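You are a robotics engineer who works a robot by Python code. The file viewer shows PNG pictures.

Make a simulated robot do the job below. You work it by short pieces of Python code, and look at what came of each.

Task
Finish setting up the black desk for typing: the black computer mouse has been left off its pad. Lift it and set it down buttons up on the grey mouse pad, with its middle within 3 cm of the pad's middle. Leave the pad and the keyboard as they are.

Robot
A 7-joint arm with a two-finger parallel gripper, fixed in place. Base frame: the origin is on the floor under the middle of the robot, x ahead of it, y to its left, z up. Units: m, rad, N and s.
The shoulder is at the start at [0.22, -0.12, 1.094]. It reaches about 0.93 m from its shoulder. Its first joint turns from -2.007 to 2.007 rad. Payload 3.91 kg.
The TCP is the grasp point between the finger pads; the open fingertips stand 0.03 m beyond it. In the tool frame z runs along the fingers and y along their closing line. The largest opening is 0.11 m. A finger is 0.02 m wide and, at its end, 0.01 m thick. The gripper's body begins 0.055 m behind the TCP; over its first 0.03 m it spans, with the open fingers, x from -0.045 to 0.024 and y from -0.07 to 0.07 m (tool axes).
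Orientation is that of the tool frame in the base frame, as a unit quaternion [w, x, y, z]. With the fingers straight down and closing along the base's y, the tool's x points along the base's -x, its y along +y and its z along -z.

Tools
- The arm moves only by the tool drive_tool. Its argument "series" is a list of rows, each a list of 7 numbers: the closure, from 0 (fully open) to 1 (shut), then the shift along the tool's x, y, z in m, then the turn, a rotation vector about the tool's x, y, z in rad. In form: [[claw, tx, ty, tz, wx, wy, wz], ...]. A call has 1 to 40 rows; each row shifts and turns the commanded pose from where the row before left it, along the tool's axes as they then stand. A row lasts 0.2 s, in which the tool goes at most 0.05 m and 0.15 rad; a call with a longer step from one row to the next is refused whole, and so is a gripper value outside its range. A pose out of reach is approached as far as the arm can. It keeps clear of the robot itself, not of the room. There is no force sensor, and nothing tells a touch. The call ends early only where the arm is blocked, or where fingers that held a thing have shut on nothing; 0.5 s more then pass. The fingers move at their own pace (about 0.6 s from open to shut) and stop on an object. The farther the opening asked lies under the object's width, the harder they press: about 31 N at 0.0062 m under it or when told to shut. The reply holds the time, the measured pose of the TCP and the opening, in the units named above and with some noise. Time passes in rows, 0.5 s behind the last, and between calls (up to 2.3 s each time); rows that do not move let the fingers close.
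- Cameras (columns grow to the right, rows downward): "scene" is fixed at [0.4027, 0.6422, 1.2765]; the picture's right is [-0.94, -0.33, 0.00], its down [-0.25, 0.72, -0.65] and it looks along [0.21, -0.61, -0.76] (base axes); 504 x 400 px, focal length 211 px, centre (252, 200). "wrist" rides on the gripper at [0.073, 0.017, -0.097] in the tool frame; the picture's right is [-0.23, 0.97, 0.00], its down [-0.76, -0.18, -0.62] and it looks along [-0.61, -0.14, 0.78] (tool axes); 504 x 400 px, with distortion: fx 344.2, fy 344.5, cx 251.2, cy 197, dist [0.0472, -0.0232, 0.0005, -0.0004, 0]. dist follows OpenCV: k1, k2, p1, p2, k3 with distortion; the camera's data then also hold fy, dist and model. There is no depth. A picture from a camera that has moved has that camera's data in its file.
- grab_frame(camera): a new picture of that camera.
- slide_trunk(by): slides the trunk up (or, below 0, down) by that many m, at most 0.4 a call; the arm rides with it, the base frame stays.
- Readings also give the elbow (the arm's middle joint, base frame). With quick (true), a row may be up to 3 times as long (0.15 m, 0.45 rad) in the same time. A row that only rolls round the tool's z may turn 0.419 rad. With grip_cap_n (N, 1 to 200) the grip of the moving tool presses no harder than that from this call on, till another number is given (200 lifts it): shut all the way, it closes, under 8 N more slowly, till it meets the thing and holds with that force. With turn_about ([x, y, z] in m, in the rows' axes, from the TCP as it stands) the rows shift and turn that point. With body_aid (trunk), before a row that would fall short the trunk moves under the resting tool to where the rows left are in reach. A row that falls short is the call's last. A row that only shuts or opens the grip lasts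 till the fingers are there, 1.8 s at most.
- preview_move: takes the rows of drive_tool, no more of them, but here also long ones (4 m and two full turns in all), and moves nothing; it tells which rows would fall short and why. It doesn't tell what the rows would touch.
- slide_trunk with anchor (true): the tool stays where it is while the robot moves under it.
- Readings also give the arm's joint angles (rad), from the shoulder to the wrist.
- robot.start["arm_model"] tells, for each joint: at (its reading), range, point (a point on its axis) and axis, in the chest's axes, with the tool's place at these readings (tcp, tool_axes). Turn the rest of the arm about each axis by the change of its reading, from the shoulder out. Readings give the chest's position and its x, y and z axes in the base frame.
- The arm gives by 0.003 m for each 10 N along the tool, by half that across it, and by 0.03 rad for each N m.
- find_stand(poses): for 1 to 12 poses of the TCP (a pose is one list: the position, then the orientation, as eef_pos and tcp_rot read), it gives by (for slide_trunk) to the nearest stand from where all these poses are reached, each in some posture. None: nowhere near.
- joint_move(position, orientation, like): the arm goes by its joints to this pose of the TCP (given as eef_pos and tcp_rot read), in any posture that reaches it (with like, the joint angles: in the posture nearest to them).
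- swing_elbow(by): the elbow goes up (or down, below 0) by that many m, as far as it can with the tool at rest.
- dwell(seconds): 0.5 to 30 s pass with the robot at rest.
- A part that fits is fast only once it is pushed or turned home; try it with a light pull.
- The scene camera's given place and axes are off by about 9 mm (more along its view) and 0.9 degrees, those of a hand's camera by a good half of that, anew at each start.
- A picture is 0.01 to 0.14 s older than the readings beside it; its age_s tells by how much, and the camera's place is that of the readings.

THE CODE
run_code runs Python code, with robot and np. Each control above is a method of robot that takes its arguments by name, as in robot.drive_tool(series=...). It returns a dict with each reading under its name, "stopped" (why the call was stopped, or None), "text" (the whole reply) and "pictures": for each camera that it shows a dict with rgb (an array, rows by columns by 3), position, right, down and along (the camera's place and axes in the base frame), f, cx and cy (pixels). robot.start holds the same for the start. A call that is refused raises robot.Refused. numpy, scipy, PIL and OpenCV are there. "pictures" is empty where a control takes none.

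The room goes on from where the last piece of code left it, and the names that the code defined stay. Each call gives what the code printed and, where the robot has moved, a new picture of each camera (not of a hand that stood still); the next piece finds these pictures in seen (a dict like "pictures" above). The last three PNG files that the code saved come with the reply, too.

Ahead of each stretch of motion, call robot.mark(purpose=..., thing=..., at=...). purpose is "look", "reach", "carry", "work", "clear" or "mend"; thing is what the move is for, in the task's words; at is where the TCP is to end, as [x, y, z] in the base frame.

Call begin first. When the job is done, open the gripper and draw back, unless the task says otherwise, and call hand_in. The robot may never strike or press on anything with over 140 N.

Request:
begin()

```text
The code runs in /workdir/runs/start0.
time_s: 0.0
eef_pos: [0.5606, 0.3625, 1.0077]
tcp_rot: [-0.001, 0.0, 1.0, 0.0]
grip_width: 0.1102
joint angles: [-0.831, 0.728, 0.206, 1.393, -0.159, 1.037, 1.066]
elbow: [0.4036, 0.094, 1.3521]
trunk travel left (down, up): [-0.669, 0.321]
chest position: [0.2211, -0.0005, 1.0931]
chest axes: [[1.0, -0.0002, -0.0009], [0.0002, 1.0, -0.0002], [0.0009, 0.0002, 1.0]]
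at 0 s; pictures: scene, wrist
```

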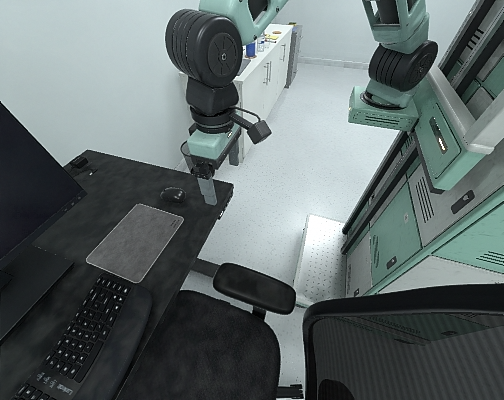

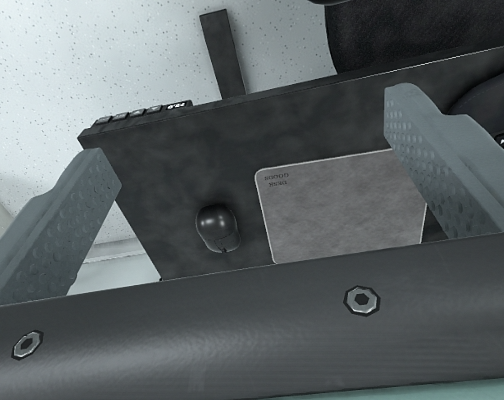

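```python
from PIL import Image
import cv2
S=robot.start
print({k:v for k,v in S.items() if k not in('pictures',)})
for c,p in S['pictures'].items():
    print(c,{k:v for k,v in p.items() if k!='rgb'})
def crop(p,box,s,name,g=1.0):
    im=Image.fromarray(p['rgb']).crop(box)
    im=im.resize((im.width*s,im.height*s),Image.BICUBIC)
    a=(np.asarray(im)/255.)**g
    Image.fromarray((a*255).astype(np.uint8)).save(name)
crop(S['pictures']['scene'],(60,140,260,300),5,'a.png',0.6)
crop(S['pictures']['wrist'],(150,130,450,290),4,'b.png',0.6)
```

```text
{'stopped': None, 'text': 'time_s: 0.0\neef_pos: [0.5606, 0.3625, 1.0077]\ntcp_rot: [-0.001, 0.0, 1.0, 0.0]\ngrip_width: 0.1102\njoint angles: [-0.831, 0.728, 0.206, 1.393, -0.159, 1.037, 1.066]\nelbow: [0.4036, 0.094, 1.3521]\ntrunk travel left (down, up): [-0.669, 0.321]\nchest position: [0.2211, -0.0005, 1.0931]\nchest axes: [[1.0, -0.0002, -0.0009], [0.0002, 1.0, -0.0002], [0.0009, 0.0002, 1.0]]', 'time_s': 0.0, 'eef_pos': [0.5606, 0.3625, 1.0077], 'tcp_rot': [-0.001, 0.0, 1.0, 0.0], 'grip_width': 0.1102, 'joint angles': [-0.831, 0.728, 0.206, 1.393, -0.159, 1.037, 1.066], 'elbow': [0.4036, 0.094, 1.3521], 'trunk travel left (down, up)': [-0.669, 0.321], 'chest position': [0.2211, -0.0005, 1.0931], 'chest axes': [[1.0, -0.0002, -0.0009], [0.0002, 1.0, -0.0002], [0.0009, 0.0002, 1.0]], 'arm_model': {'at': [-0.83078, 0.72815, 0.20577, 1.39347, -0.15917, 1.03603, 1.06692], 'range': [[-1.95477, 1.95477], [-0.31416, 2.70526], [-2.56563, 2.56563], [0.03491, 2.56563], [-2.86234, 2.86234], [-2.00713, 2.00713], [-3.00197, 3.00197]], 'point': [[-0.0009, -0.1202, -0.0996], [-0.001, -0.1202, 0.0004], [0.0503, -0.064, 0.0859], [0.1831, 0.093, 0.2607], [0.2426, 0.1885, 0.2379], [0.3383, 0.3618, 0.1207], [0.3384, 0.3619, 0.0507]], 'axis':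 [[0.0009, 0.0002, -1.0], [-0.7384, 0.6743, -0.0005], [0.4481, 0.4912, 0.7469], [-0.8258, 0.5474, 0.1354], [0.416, 0.7535, -0.5091], [-0.8757, 0.4828, -0.001], [0.0012, 0.0, -1.0]], 'slides': [False, False, False, False, False, False, False], 'tcp': [0.3385, 0.3619, -0.0843], 'tool_axes': [[-1.0, 0.0, -0.0012], [0.0, 1.0, 0.0], [0.0012, 0.0, -1.0]]}}
scene {'position': array([0.4027, 0.6422, 1.2765]), 'right': array([-0.9439, -0.3301,  0.    ]), 'down': array([-0.2523,  0.7213, -0.6451]), 'along': array([ 0.213 , -0.6089, -0.7641]), 'f': 211.3, 'cx': 252.0, 'cy': 200.0, 'age_s': 0.105}
wrist {'position': array([0.4873, 0.3775, 1.1062]), 'right': array([ 2.280e-01,  9.737e-01, -5.000e-04]), 'down': array([ 0.7628, -0.1784,  0.6215]), 'along': array([ 0.6051, -0.142 , -0.7834]), 'f': 344.2, 'cx': 251.2, 'cy': 197.0, 'fy': 344.5, 'dist': array([ 0.0472, -0.0232,  0.0005, -0.0004,  0.    ]), 'model': 'radial', 'age_s': 0.046}
at 0 s; pictures: a.png, b.png
```

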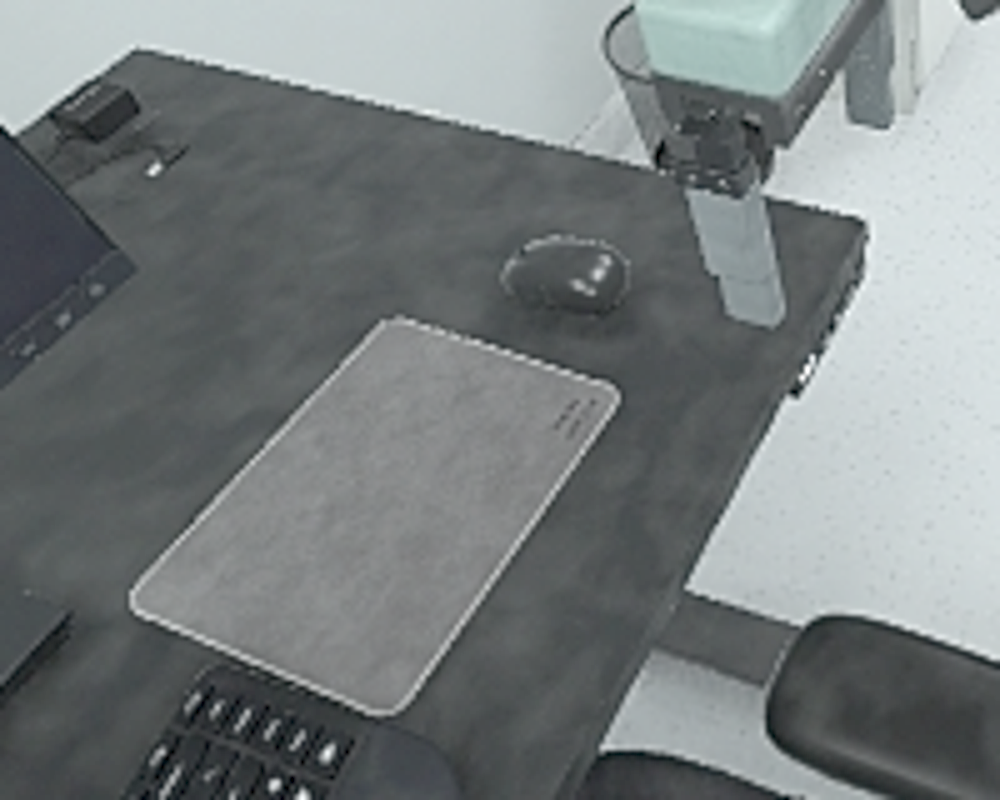

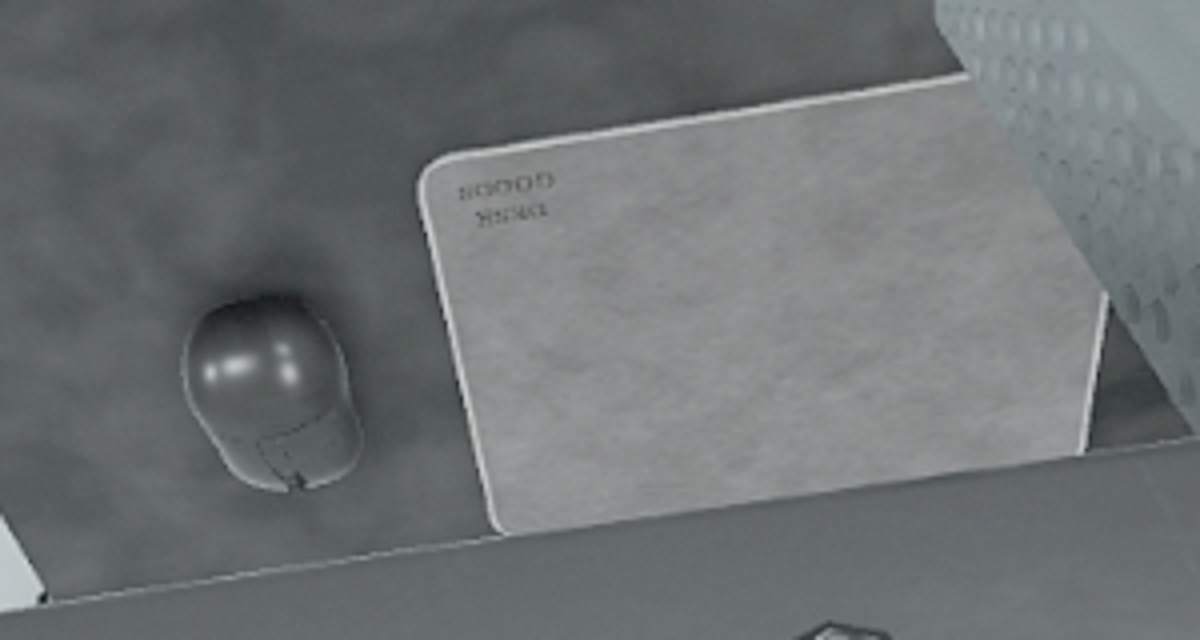

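```python
def ray(p,u,v):
    if 'dist' in p:
        K=np.array([[p['f'],0,p['cx']],[0,p['fy'],p['cy']],[0,0,1]])
        x,y=cv2.undistortPoints(np.array([[[u,v]]],float),K,np.array(p['dist'])).ravel()
    else: x,y=(u-p['cx'])/p['f'],(v-p['cy'])/p['f']
    d=np.array(p['along'])+x*np.array(p['right'])+y*np.array(p['down'])
    return np.array(p['position']),d/np.linalg.norm(d)
def onz(p,u,v,z):
    o,d=ray(p,u,v); return o+d*(z-o[2])/d[2]
def tri(*rs):
    A=np.zeros((3,3));b=np.zeros(3)
    for o,d in rs:
        M=np.eye(3)-np.outer(d,d);A+=M;b+=M@o
    X=np.linalg.solve(A,b)
    return X,[np.linalg.norm(np.cross(X-o,d)) for o,d in rs]
def proj(p,X):
    X=np.atleast_2d(X)-p['position']
    c=np.c_[X@p['right'],X@p['down'],X@p['along']]
    K=np.array([[p['f'],0,p['cx']],[0,p.get('fy',p['f']),p['cy']],[0,0,1]])
    return cv2.projectPoints(c,np.zeros(3),np.zeros(3),K,np.array(p.get('dist',np.zeros(5))))[0].reshape(-1,2)
np.set_printoptions(precision=4,suppress=True)
s0=S['pictures']['scene'];w0=S['pictures']['wrist']
A=lambda u,v:(60+u/5-.5,140+v/5-.5)
B=lambda u,v:(150+u/4-.5,130+v/4-.5)
print('pad c1',tri(ray(s0,*A(618,392)),ray(w0,*B(426,166))))
print('pad c2',tri(ray(s0,*A(392,319)),ray(w0,*B(500,533))))
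print('text',tri(ray(s0,*A(583,418)),ray(w0,*B(507,186))))
print('desk c',tri(ray(s0,*A(866,221)),ray(w0,77,136)))
print('mouse',tri(ray(s0,*A(566,274)),ray(w0,*B(272,392))))
for z in (0.70,0.72,0.74,0.76):
    print(z)
    P=[onz(s0,*A(*q),z) for q in [(630,386),(388,313),(120,608),(392,724)]]
    print(np.array(P),np.mean(P,0))
    print([onz(w0,*B(*q),z) for q in [(416,160),(497,530),(968,74),(1084,452),(1105,295)]])
crop(w0,(50,60,250,200),5,'c.png',0.6)
crop(w0,(180,190,260,270),10,'b.png',0.6)
crop(s0,(150,175,200,215),20,'a.png',0.6)
```

```text
pad c1 (array([0.7716, 0.3181, 0.6748]), [np.float64(0.0015790999712903288), np.float64(0.0015790999712905576)])
pad c2 (array([0.972 , 0.31  , 0.6748]), [np.float64(0.00842459402563025), np.float64(0.00842459402563027)])
text (array([0.7813, 0.3469, 0.6804]), [np.float64(0.0034585377639839445), np.float64(0.003458537763983909)])
desk c (array([0.7032, 0.0291, 0.586 ]), [np.float64(0.007117035887056063), np.float64(0.00711703588705633)])
mouse (array([0.8784, 0.2253, 0.6631]), [np.float64(0.0034416870005941017), np.float64(0.0034416870005943346)])
0.7
[[0.7494 0.3253 0.7   ]
 [0.9442 0.3263 0.7   ]
 [0.9441 0.5591 0.7   ]
 [0.7538 0.5616 0.7   ]] [0.8479 0.4431 0.7   ]
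[array([0.7534, 0.3184, 0.7   ]), array([0.9528, 0.3093, 0.7   ]), array([0.7621, 0.5067, 0.7   ]), array([0.959 , 0.5561, 0.7   ]), array([0.8728, 0.5583, 0.7   ])]
0.72
[[0.7373 0.3363 0.72  ]
 [0.9254 0.3372 0.72  ]
 [0.9253 0.5619 0.72  ]
 [0.7416 0.5644 0.72  ]] [0.8324 0.45   0.72  ]
[array([0.7403, 0.3213, 0.72  ]), array([0.9298, 0.3126, 0.72  ]), array([0.7486, 0.5004, 0.72  ]), array([0.9358, 0.5473, 0.72  ]), array([0.8538, 0.5494, 0.72  ])]
0.74
[[0.7253 0.3473 0.74  ]
 [0.9066 0.3482 0.74  ]
 [0.9065 0.5648 0.74  ]
 [0.7294 0.5672 0.74  ]] [0.817  0.4569 0.74  ]
[array([0.7272, 0.3242, 0.74  ]), array([0.9069, 0.316 , 0.74  ]), array([0.7351, 0.494 , 0.74  ]), array([0.9126, 0.5385, 0.74  ]), array([0.8348, 0.5405, 0.74  ])]
0.76
[[0.7133 0.3583 0.76  ]
 [0.8879 0.3592 0.76  ]
 [0.8877 0.5677 0.76  ]
 [0.7172 0.57   0.76  ]] [0.8015 0.4638 0.76  ]
[array([0.7141, 0.3271, 0.76  ]), array([0.884 , 0.3194, 0.76  ]), array([0.7215, 0.4876, 0.76  ]), array([0.8893, 0.5297, 0.76  ]), array([0.8159, 0.5316, 0.76  ])]
at 0 s; pictures: c.png, b.png, a.png
```

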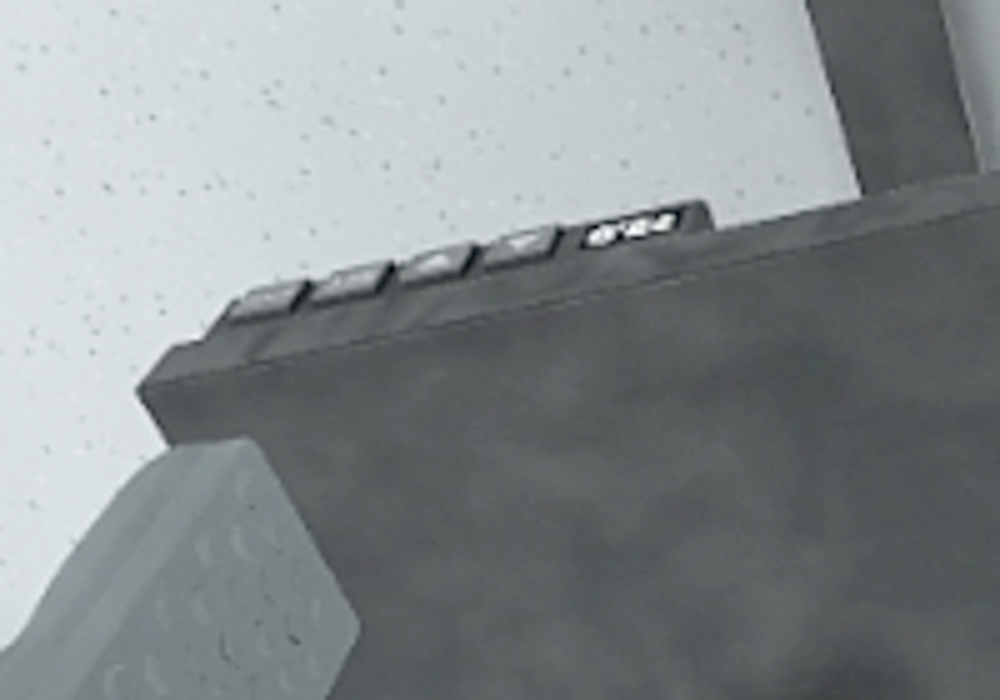

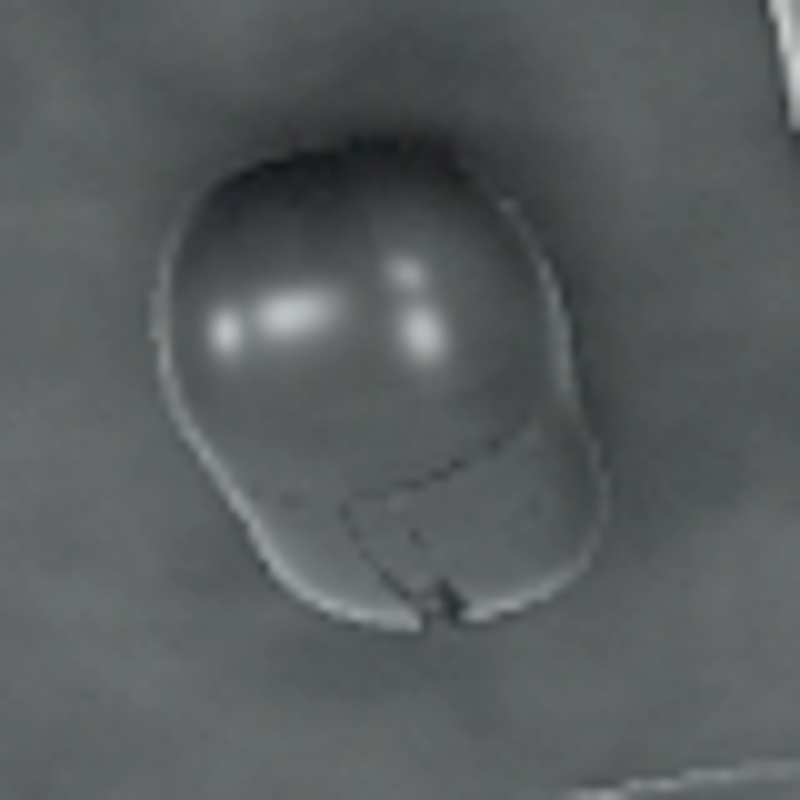

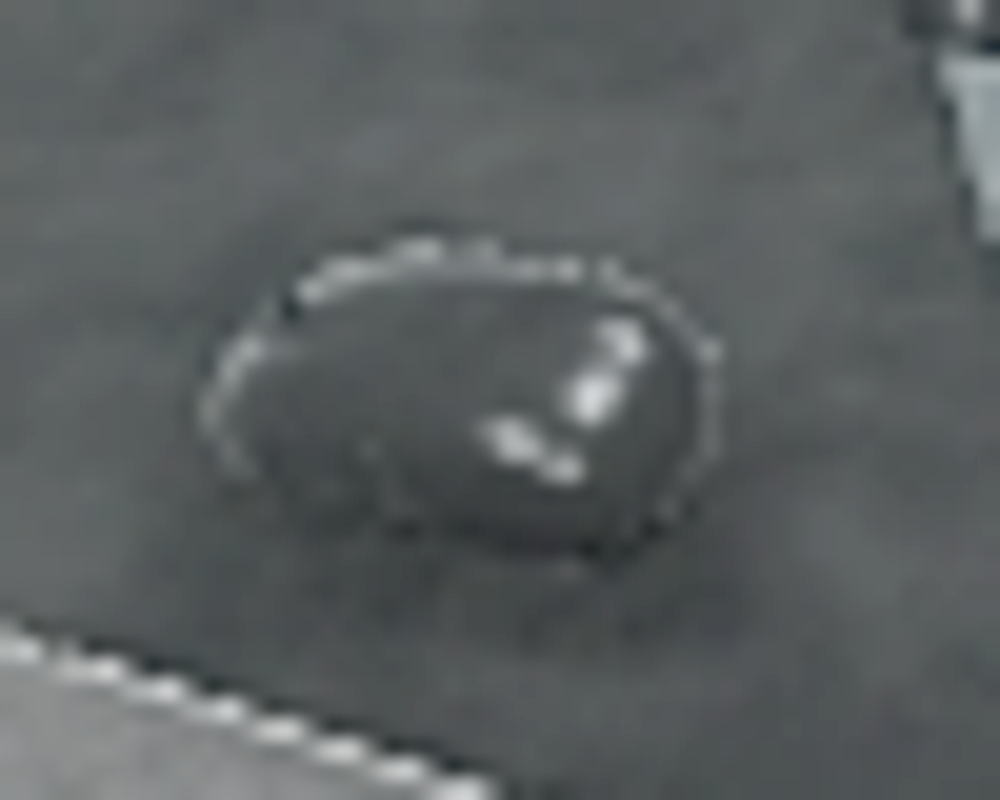

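```python
from scipy.spatial.transform import Rotation as R, Slerp
fr=[robot.grab_frame(camera='wrist') for _ in range(4)]
print(fr[0].keys())
wav=np.mean([f['pictures']['wrist']['rgb'] for f in fr],0).astype(np.uint8)
im=Image.fromarray(wav).crop((155,92,200,120)).resize((900,560),Image.LANCZOS).rotate(180);im.save('a.png')
C=lambda u,v:(180+u/10-.5,190+v/10-.5)
D=lambda u,v:(150+u/20-.5,175+v/20-.5)
for zd in (0.70,0.72):
    print(zd)
    for n,q,h in [('rear',(330,145),0.005),('nose',(445,622),0.022),('split',(345,505),0.033),('L',(160,330),0.018),('R',(555,290),0.012),('L2',(275,565),0.02),('R2',(605,500),0.012)]:
        print(n,onz(w0,*C(*q),zd+h))
    print('scene',onz(s0,*D(465,400),zd+0.018))
print(robot.find_stand(poses=[[0.82,0.25,0.75,0,0,1,0],[0.84,0.44,0.75,0,0,1,0],[0.84,0.44,0.9,0,0,1,0],[0.82,0.25,0.9,0,0,1,0]])['text'])
```

```text
dict_keys(['stopped', 'text', 'taken', 'pictures'])
0.7
rear [0.797  0.2448 0.705 ]
nose [0.8845 0.2389 0.722 ]
split [0.8445 0.2351 0.733 ]
L [0.8161 0.213  0.718 ]
R [0.8272 0.2722 0.712 ]
L2 [0.8674 0.2152 0.72  ]
R2 [0.8731 0.2684 0.712 ]
scene [0.8314 0.2656 0.718 ]
0.72
rear [0.7816 0.2514 0.725 ]
nose [0.8638 0.2461 0.742 ]
split [0.8253 0.2428 0.753 ]
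L [0.7992 0.2215 0.738 ]
R [0.8099 0.2775 0.732 ]
L2 [0.8477 0.2236 0.74  ]
R2 [0.8535 0.2739 0.732 ]
scene [0.816  0.2791 0.738 ]
by: None
at 0 s; pictures: scene, wrist, a.png
```

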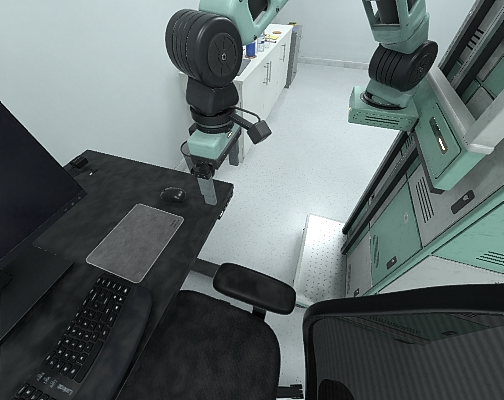

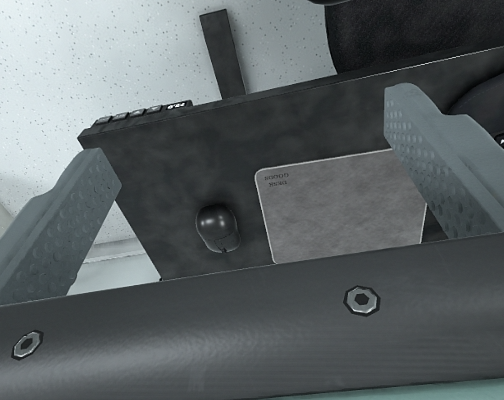

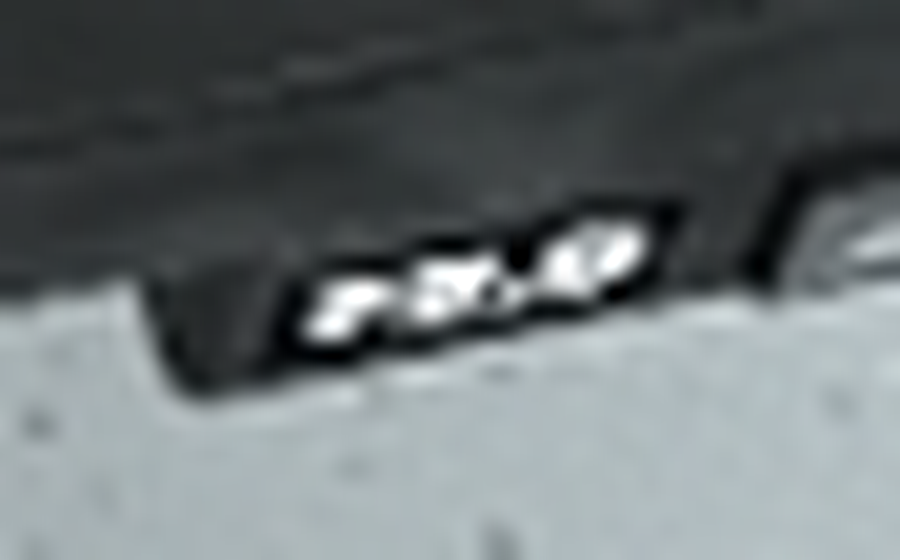

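```python
def Rt(tilt,yaw):
    t=np.radians(tilt)
    M=np.array([[-np.cos(t),0,np.sin(t)],[0,1,0],[-np.sin(t),0,-np.cos(t)]])
    return R.from_euler('z',yaw,degrees=True)*R.from_matrix(M)
def q(r):
    x,y,z,w=r.as_quat();return [float(w),float(x),float(y),float(z)]
def rq(a): return R.from_quat([a[1],a[2],a[3],a[0]])
def pose(p,r): return [float(v) for v in p]+q(r)
AM=S['arm_model']
def fk(j):
    Rm=np.eye(3);t=np.zeros(3);pts=[]
    for i in range(7):
        a=np.array(AM['axis'][i]);a/=np.linalg.norm(a);p=np.array(AM['point'][i])
        pts.append(Rm@p+t)
        r=R.from_rotvec(a*(j[i]-AM['at'][i])).as_matrix()
        t=Rm@(p-r@p)+t;Rm=Rm@r
    return Rm@np.array(AM['tcp'])+t,Rm@np.array(AM['tool_axes']).T,np.array(pts)
for e in (0.035,0.1,0.2,0.3,0.4,0.5,0.6,0.8):
    j=list(AM['at']);j[3]=e;_,_,P=fk(j);print(e,np.linalg.norm(P[5]-P[1]))
for tilt in (30,35,40,45,50):
    for yaw in (0,10,20,30,40):
        r=Rt(tilt,yaw);z=r.as_matrix()[:,2]
        p=np.array([0.835,0.435,0.735])-0.02*z
        w=p-0.205*z
        print(tilt,yaw,round(np.hypot(w[0]-0.22,w[1]+0.12),3),robot.find_stand(poses=[pose(p,r)])['text'])
crop(s0,(170,80,290,220),7,'a.png',0.7)
```

```text
0.035 0.7212515248684049
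0.1 0.7229314093268286
0.2 0.7240298575816568
0.3 0.7233250073834454
0.4 0.7208186392470579
0.5 0.7165170850804351
0.6 0.7104312142308885
0.8 0.6929725344255652
30 0 0.749 by: None
30 10 0.735 by: None
30 20 0.725 by: None
30 30 0.719 by: None
30 40 0.716 by: None
35 0 0.738 by: None
35 10 0.722 by: None
35 20 0.71 by: None
35 30 0.703 by: None
35 40 0.699 by: None
40 0 0.728 by: None
40 10 0.71 by: None
40 20 0.696 by: None
40 30 0.688 by: -0.2
40 40 0.684 by: -0.2
45 0 0.718 by: None
45 10 0.699 by: None
45 20 0.684 by: -0.2
45 30 0.674 by: -0.2
45 40 0.669 by: -0.2
50 0 0.71 by: None
50 10 0.688 by: None
50 20 0.672 by: -0.2
50 30 0.661 by: -0.2
50 40 0.656 by: -0.2
at 0 s; pictures: scene, wrist, a.png
```

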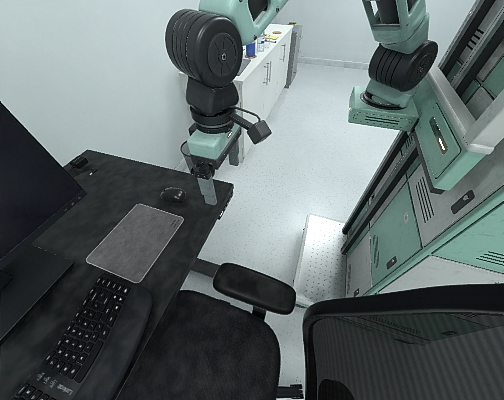

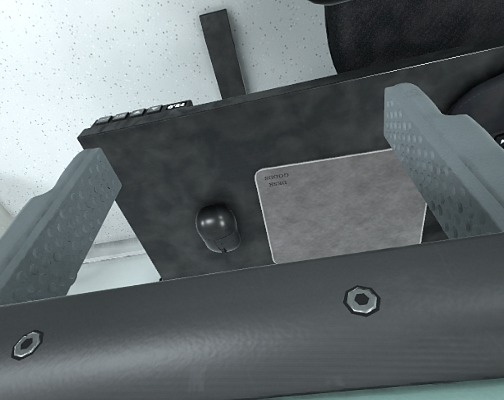

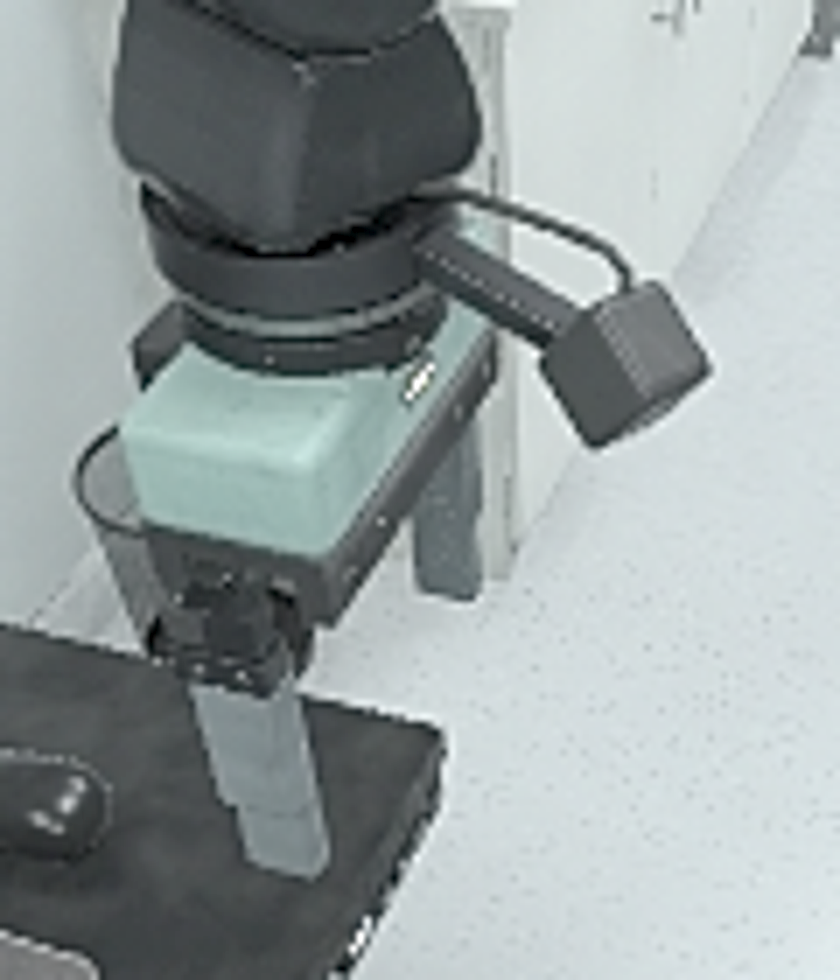

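```python
robot.mark(purpose="reach",thing="black computer mouse",at=[0.81,0.25,0.755])
r1=robot.slide_trunk(by=-0.17)
print(r1['text'])
```

```text
time_s: 2.6
eef_pos: [0.5598, 0.3623, 0.8386]
tcp_rot: [-0.001, 0.0, 1.0, 0.0]
grip_width: 0.1102
joint angles: [-0.833, 0.726, 0.202, 1.395, -0.155, 1.037, 1.065]
elbow: [0.4032, 0.0918, 1.1849]
trunk travel left (down, up): [-0.499, 0.491]
chest position: [0.2212, 0.0002, 0.9226]
chest axes: [[1.0, 0.0, -0.0009], [0.0, 1.0, -0.0002], [0.0009, 0.0002, 1.0]]
at 3 s; pictures: scene, wrist
```

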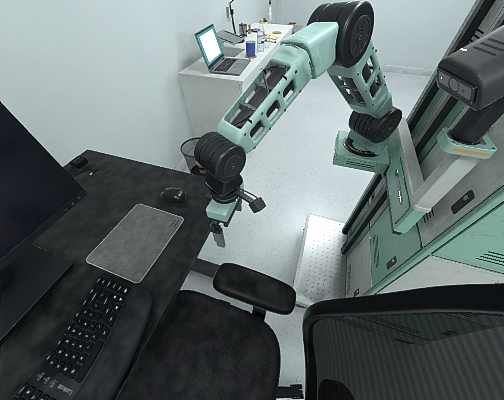

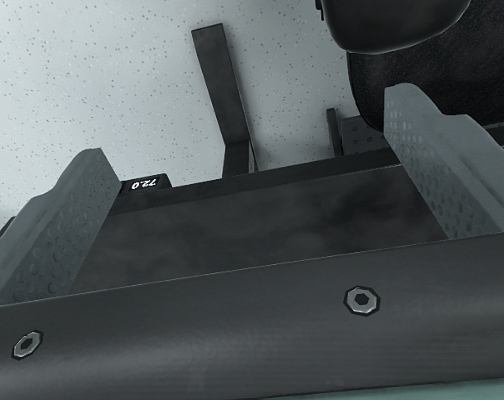

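```python
w1=seen['wrist'];s1=seen['scene']
crop(w1,(90,130,430,260),3,'a.png',0.5)
E=lambda u,v:(50+u/5-.5,60+v/5-.5)
print('display',tri(ray(w0,*E(632,229)),ray(w1,144,184.5)))
for z in (0.68,0.70,0.72,0.74):
    print(z,onz(w0,*E(150,388),z),onz(w0,*E(990,210),z),onz(w1,115,213,z),onz(w1,395,164,z))
def rows_to(cur,way,claw,step=0.035,astep=0.11):
    # way: list of (pos,rot); smooth spline through them
    from scipy.interpolate import PchipInterpolator
    P=[np.array(cur['eef_pos'])]+[np.array(w[0],float) for w in way]
    Rs=[rq(cur['tcp_rot'])]+[w[1] for w in way]
    t=[0]
    for i in range(1,len(P)):
        t.append(t[-1]+max(np.linalg.norm(P[i]-P[i-1])/step,(Rs[i-1].inv()*Rs[i]).magnitude()/astep,1e-3))
    n=int(np.ceil(t[-1]));ts=np.linspace(0,t[-1],n+1)
    pp=PchipInterpolator(t,np.array(P))(ts);rr=Slerp(t,R.concatenate(Rs))(ts)
    return [[claw]+[float(v) for v in rr[i].inv().apply(pp[i+1]-pp[i])]+[float(v) for v in (rr[i].inv()*rr[i+1]).as_rotvec()] for i in range(n)]
pre=np.array([0.74,0.254,0.835])
rows=rows_to(r1,[(pre,Rt(45,-3)),([0.80,0.25,0.755],Rt(45,-3)),([0.80,0.26,0.80],Rt(45,-3)),([0.815,0.425,0.80],Rt(45,18)),([0.815,0.43,0.758],Rt(45,18))],0)
print(len(rows),robot.preview_move(series=rows)['text'])
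for yaw in (0,5,10,15):
    rows=rows_to(r1,[(pre,Rt(45,-3)),([0.80,0.25,0.755],Rt(45,-3)),([0.80,0.26,0.80],Rt(45,-3)),([0.815,0.425,0.80],Rt(45,yaw)),([0.815,0.43,0.758],Rt(45,yaw))],0)
    print(yaw,len(rows),robot.preview_move(series=rows)['text'])
```

```text
display (array([0.6451, 0.2424, 0.6853]), [np.float64(0.001346897365976111), np.float64(0.0013468973659761586)])
0.68 [0.6604 0.0943 0.68  ] [0.6621 0.3315 0.68  ] [0.6752 0.1986 0.68  ] [0.6789 0.4647 0.68  ]
0.7 [0.6522 0.1076 0.7   ] [0.6539 0.3337 0.7   ] [0.6606 0.2127 0.7   ] [0.664  0.4581 0.7   ]
0.72 [0.6441 0.1209 0.72  ] [0.6457 0.3358 0.72  ] [0.646  0.2269 0.72  ] [0.6491 0.4515 0.72  ]
0.74 [0.636  0.1342 0.74  ] [0.6375 0.338  0.74  ] [0.6313 0.2411 0.74  ] [0.6342 0.4449 0.74  ]
18 every row is in reach
0 18 every row is in reach
5 18 every row is in reach
10 18 every row is in reach
15 18 every row is in reach
at 3 s; pictures: scene, wrist, a.png
```

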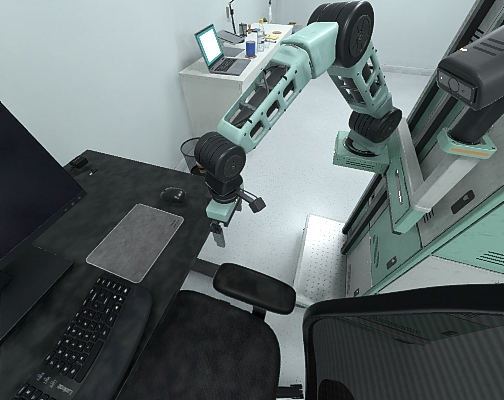

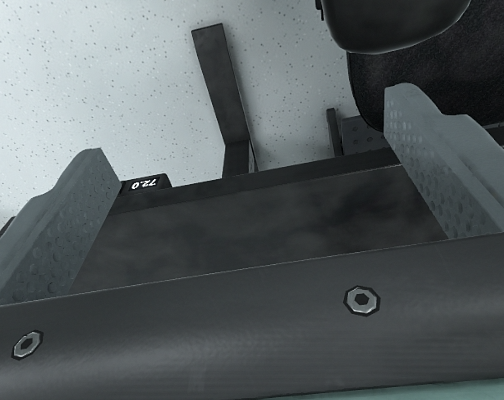

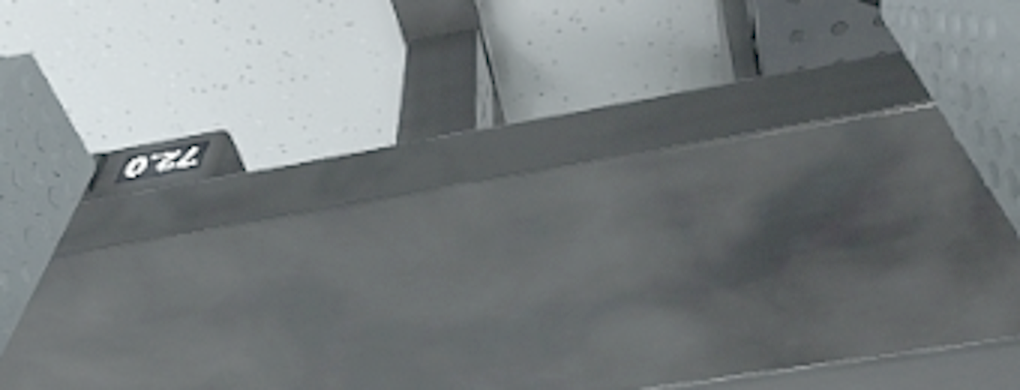

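```python
robot.mark(purpose="reach",thing="black computer mouse",at=[0.805,0.25,0.755])
rows=rows_to(r1,[(pre,Rt(45,-3))],0)
r2=robot.drive_tool(series=rows)
print(r2['text'])
```

```text
time_s: 5.4
eef_pos: [0.7412, 0.2519, 0.8339]
tcp_rot: [0.381, 0.023, 0.924, -0.009]
grip_width: 0.1102
joint angles: [-1.138, 0.74, -0.501, 1.688, -0.813, 0.353, 1.607]
elbow: [0.3545, 0.1287, 1.1812]
joints allow a turn about the tool's z of: [2.967, -4.887]
trunk travel left (down, up): [-0.499, 0.491]
chest position: [0.2212, 0.0001, 0.9226]
chest axes: [[1.0, 0.0, -0.0008], [0.0, 1.0, -0.0001], [0.0008, 0.0001, 1.0]]
at 5 s; pictures: scene, wrist
```

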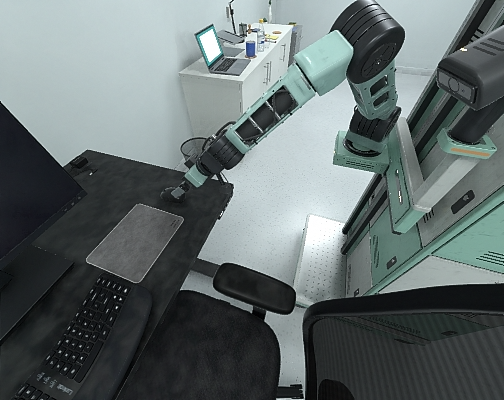

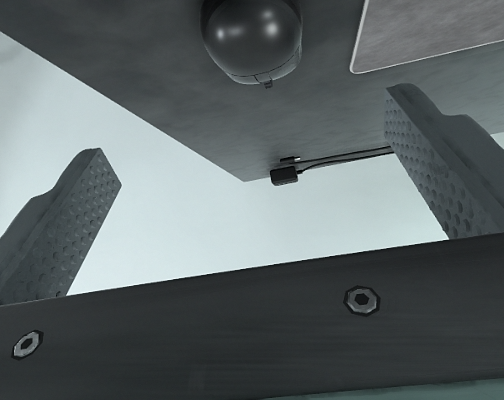

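```python
w2=seen['wrist'];s2=seen['scene']
print({k:v for k,v in w2.items() if k!='rgb'})
crop(w2,(185,0,325,100),8,'a.png',0.6)
crop(w2,(330,0,504,100),6,'b.png',0.8)
w0a=dict(w0);w0a['rgb']=wav
crop(w0a,(180,190,260,270),10,'c.png',0.6)
```

```text
{'position': array([0.6209, 0.2747, 0.8529]), 'right': array([0.2101, 0.9643, 0.1611]), 'down': array([ 0.0917, -0.1836,  0.9787]), 'along': array([ 0.9734, -0.1909, -0.127 ]), 'f': 344.2, 'cx': 251.2, 'cy': 197.0, 'fy': 344.5, 'dist': array([ 0.0472, -0.0232,  0.0005, -0.0004,  0.    ]), 'model': 'radial', 'age_s': 0.043}
at 5 s; pictures: a.png, b.png, c.png
```

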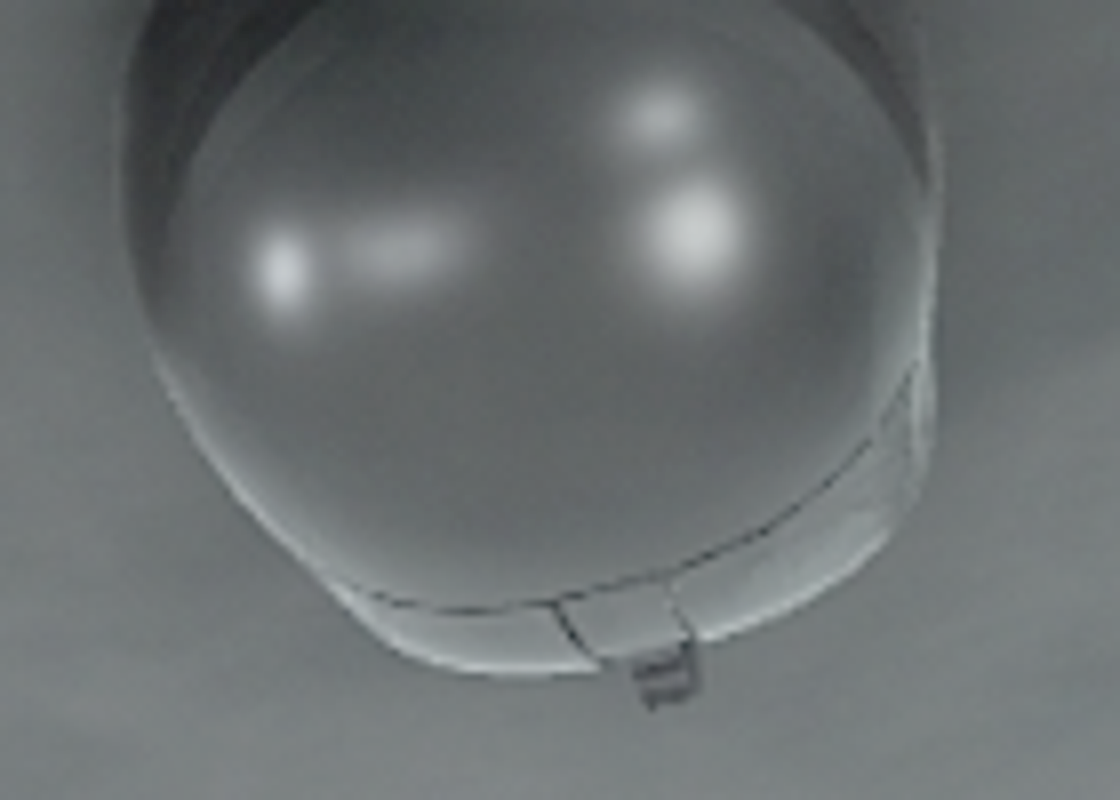

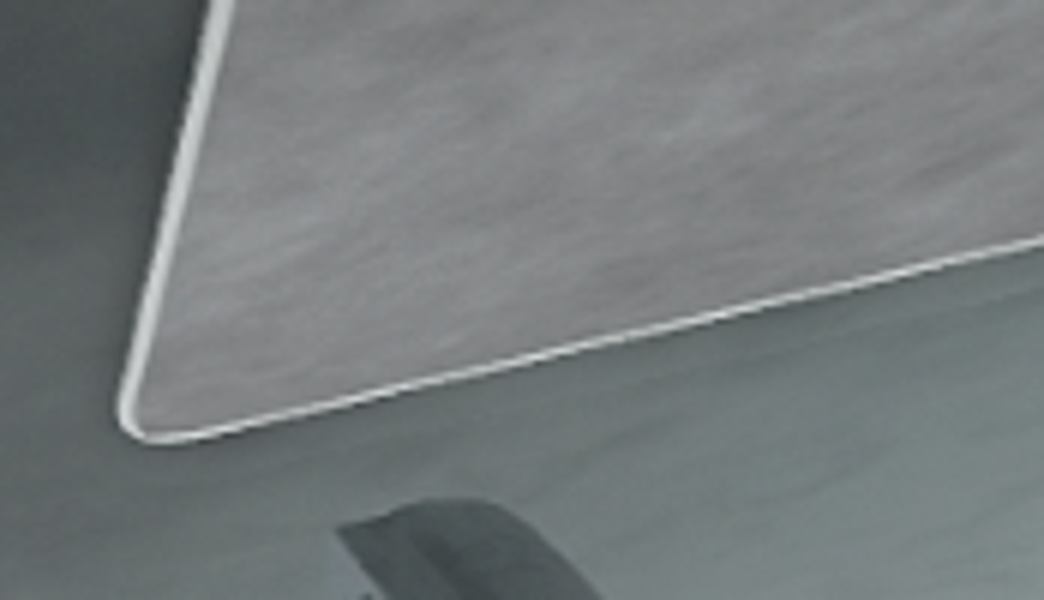

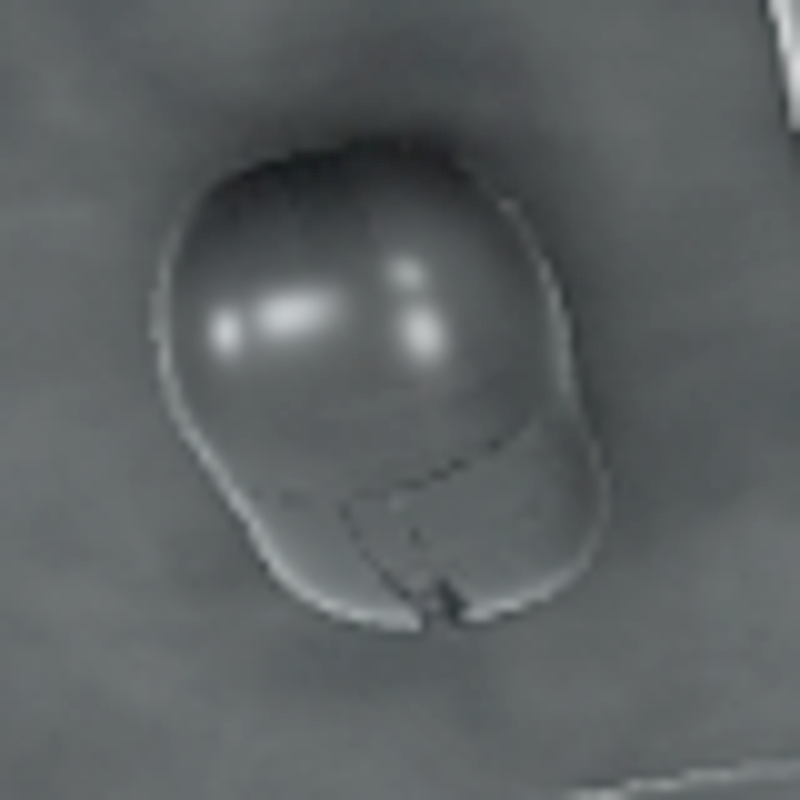

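```python
F=lambda u,v:(185+u/8-.5,v/8-.5)
G=lambda u,v:(330+u/6-.5,v/6-.5)
print('seam L',tri(ray(w0,*C(343,505)),ray(w2,*F(555,602))))
print('seam R',tri(ray(w0,*C(397,491)),ray(w2,*F(665,573))))
print('wheel',tri(ray(w0,*C(447,603)),ray(w2,*F(668,680))))
print('pad corner',tri(ray(w0,*B(500,531)),ray(w2,*G(133,432))))
for z in (0.72,0.723,0.726):
    print(z,onz(w2,*G(133,432),z),onz(w2,*G(220,5),z),onz(w2,*G(210,431),z),onz(w2,*G(1040,240),z))
def top(p,z,x0,x1,y0,y1,res):
    xs=np.arange(x1,x0,-res);ys=np.arange(y1,y0,-res)
    Y,X=np.meshgrid(ys,xs)
    uv=proj(p,np.c_[X.ravel(),Y.ravel(),np.full(X.size,z)]).reshape(*X.shape,2).astype(np.float32)
    im=cv2.remap(p['rgb'],uv[...,0],uv[...,1],cv2.INTER_CUBIC)
    im=((im/255.)**0.6*255).astype(np.uint8)
    g=0.02 if res<0.0004 else 0.05
    for x in np.arange(np.ceil(x0/g)*g,x1,g):
        r=int((x1-x)/res);cv2.line(im,(0,r),(im.shape[1],r),(255,255,0),1);cv2.putText(im,'%.2f'%x,(0,r-2),0,0.4,(255,255,0))
    for y in np.arange(np.ceil(y0/g)*g,y1,g):
        c=int((y1-y)/res);cv2.line(im,(c,0),(c,im.shape[0]),(0,255,255),1);cv2.putText(im,'%.2f'%y,(c+2,12),0,0.4,(0,255,255))
    return im
Image.fromarray(np.hstack([top(p,0.737,0.75,0.92,0.19,0.33,0.0003) for p in (w0a,w2,s0)])).save('a.png')
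Image.fromarray(np.hstack([top(p,0.723,0.62,1.0,0.18,0.62,0.0008) for p in (w0a,w2,s0)])).save('b.png')
# fingertip check of wrist camera calibration
Rc=rq(r2['tcp_rot']);pc=np.array(r2['eef_pos'])
print(proj(w2,np.array([pc+Rc.apply([x,y,0.03]) for x in(0.01,-0.01) for y in (-0.055,0.055)])))
```

```text
seam L (array([0.8228, 0.2463, 0.7537]), [np.float64(0.0034052854933190884), np.float64(0.0034052854933190897)])
seam R (array([0.8201, 0.2553, 0.7552]), [np.float64(0.0034752737186130264), np.float64(0.0034752737186129895)])
wheel (array([0.8523, 0.2522, 0.748 ]), [np.float64(0.0023685792384336517), np.float64(0.0023685792384337268)])
pad corner (array([0.9209, 0.3179, 0.7254]), [np.float64(0.0037859620444861907), np.float64(0.003785962044486315)])
0.72 [0.9275 0.322  0.72  ] [0.8318 0.3236 0.72  ] [0.9339 0.3337 0.72  ] [0.9405 0.4466 0.72  ]
0.723 [0.9205 0.321  0.723 ] [0.827  0.3225 0.723 ] [0.9269 0.3323 0.723 ] [0.9333 0.4427 0.723 ]
0.726 [0.9136 0.3199 0.726 ] [0.8222 0.3214 0.726 ] [0.9198 0.331  0.726 ] [0.9261 0.4388 0.726 ]
[[121.9699 150.7128]
 [385.3245  94.1359]
 [141.7518 186.9722]
 [384.7437 139.2066]]
at 5 s; pictures: a.png, b.png
```

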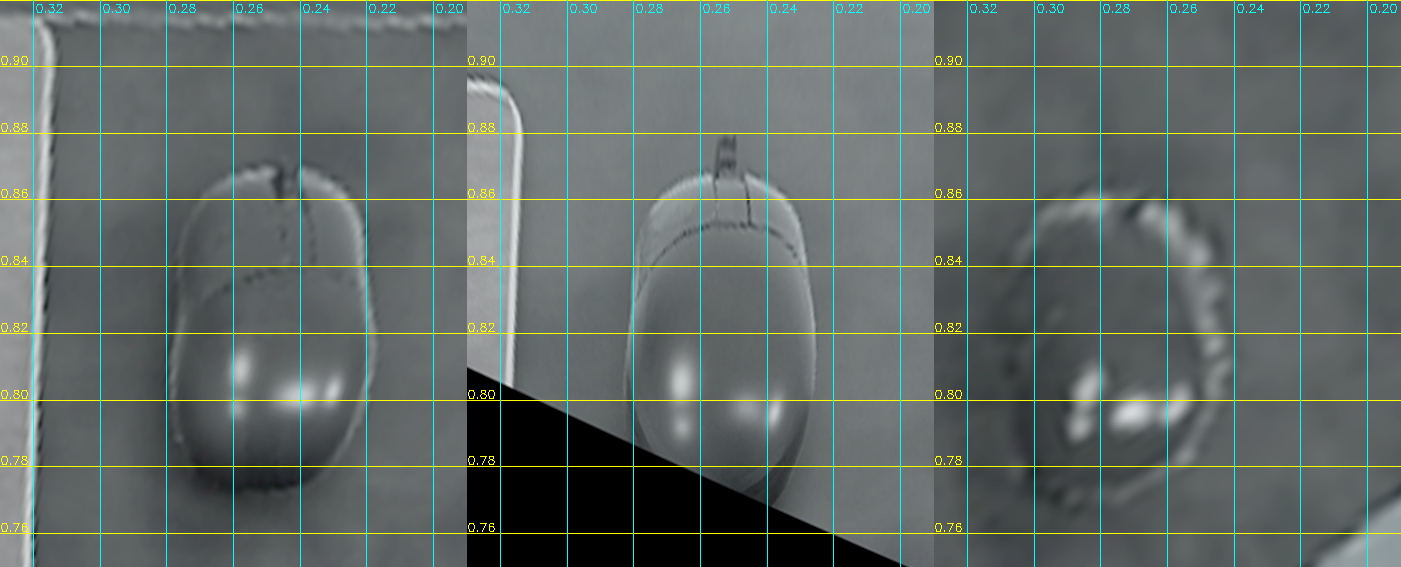

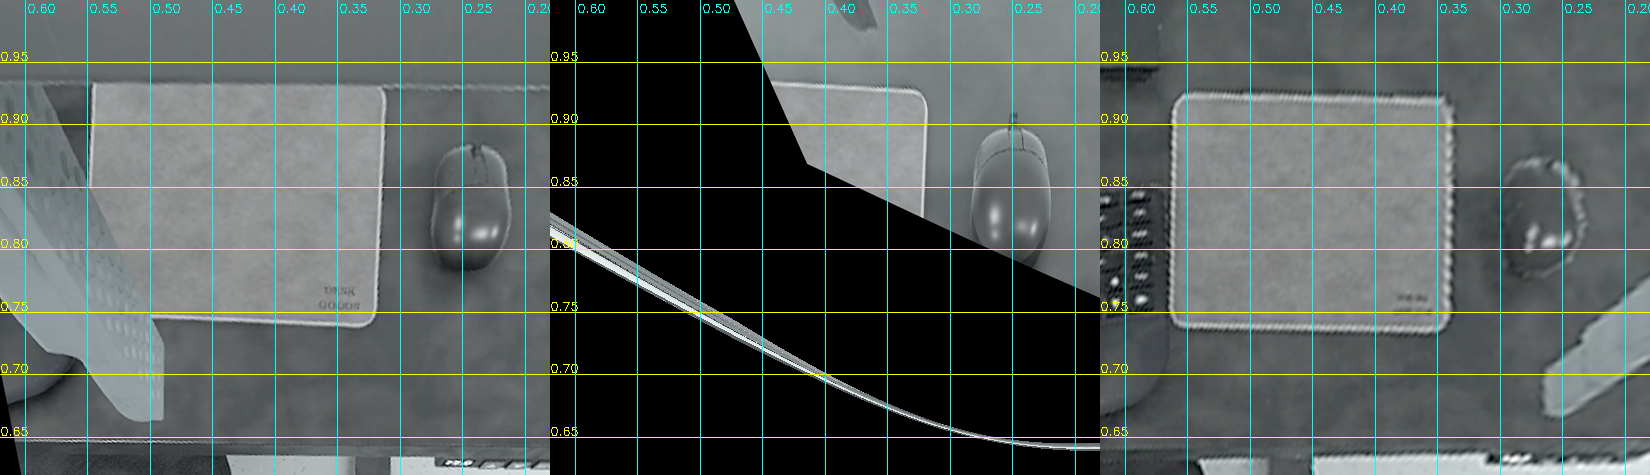

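```python
from scipy.optimize import least_squares
def corr(p,e):
    M=np.array([p['right'],p['down'],p['along']]).T
    M2=M@R.from_rotvec(e[3:]).as_matrix()
    o=dict(p);o['position']=p['position']+M@e[:3];o['right'],o['down'],o['along']=M2.T
    return o
cams={'w0':w0a,'w1':w1,'w2':w2,'s':s0}
obs={'seamL':[('w0',C(343,505)),('w2',F(555,602))],
'seamR':[('w0',C(397,491)),('w2',F(665,573))],
'wheel':[('w0',C(447,603)),('w2',F(668,685)),('s',D(290,308))],
'c2':[('w0',B(500,531)),('w2',G(133,432)),('s',A(392,319))],
'c1':[('w0',B(428,167)),('s',A(618,392))],
'text':[('w0',B(507,186)),('s',A(583,418))],
'text2':[('w0',B(512,214)),('s',A(567,416))],
'disp':[('w0',E(632,229)),('w1',(144,184.5)),('s',A(808,373))],
'dc':[('w0',E(140,390)),('s',A(866,221))],
'dfar':[('w0',B(45,597)),('w2',(244,181)),('s',A(137,48))][1:],
}
names=list(obs)
X0=np.array([tri(*[ray(cams[c],*uv) for c,uv in obs[n]])[0] for n in names])
tips=np.array([[101,148],[386,88],[122,184],[384,135]])
def res(v):
    ew,es=v[:6],v[6:12];zd=v[12];fy,fz,fx=v[13:16];X=v[16:].reshape(-1,3)
    cc={k:corr(p,es if k=='s' else ew) for k,p in cams.items()}
    r=[ew[:3]/0.004,ew[3:]/0.008,es[:3]/0.008,es[3:]/0.013,[(zd-0.72)/0.01,(fy-0.056)/0.004,(fz-0.03)/0.003,(fx-0.01)/0.002]]
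    for n,x in zip(names,X):
        for c,uv in obs[n]: r.append((proj(cc[c],x)[0]-uv)/0.8)
        if n in('c1','c2','text','text2'): r.append([(x[2]-zd-0.003)/0.001])
        if n in('dc','dfar'): r.append([(x[2]-zd)/0.001])
    T=np.array([pc+Rc.apply([x,y,fz]) for x in(fx,-fx) for y in (-fy,fy)])
    r.append((proj(cc['w2'],T)-tips).ravel()/2)
    return np.concatenate(r)
sol=least_squares(res,np.r_[np.zeros(12),0.72,0.056,0.03,0.01,X0.ravel()])
v=sol.x;ew,es=v[:6],v[6:12]
print(sol.cost,ew,es,v[12:16]);print(dict(zip(names,v[16:].reshape(-1,3))))
cc={k:corr(p,es if k=='s' else ew) for k,p in cams.items()}
Image.fromarray(np.hstack([top(cc[k],v[12]+0.014,0.75,0.92,0.19,0.33,0.0003) for k in ('w0','w2','s')])).save('a.png')
Image.fromarray(np.hstack([top(cc[k],v[12]+0.003,0.62,1.0,0.18,0.62,0.0008) for k in ('w0','w2','s')])).save('b.png')
crop(w2,(0,60,504,320),3,'c.png',0.8)
```

```text
8.751901804444772 [ 0.0026  0.0005  0.0065  0.0016  0.0124 -0.0024] [ 0.002  -0.0048 -0.0053  0.0081  0.0054  0.0122] [0.7222 0.0569 0.0305 0.0097]
{'seamL': array([0.8233, 0.2536, 0.7555]), 'seamR': array([0.8215, 0.2622, 0.7564]), 'wheel': array([0.8531, 0.2589, 0.7501]), 'c2': array([0.9235, 0.3251, 0.7249]), 'c1': array([0.7426, 0.3328, 0.7252]), 'text': array([0.7555, 0.3568, 0.7253]), 'text2': array([0.7672, 0.3567, 0.7252]), 'disp': array([0.6503, 0.2495, 0.682 ]), 'dc': array([0.648 , 0.1304, 0.7221]), 'dfar': array([1.3461, 0.1343, 0.7223])}
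at 5 s; pictures: a.png, b.png, c.png
```

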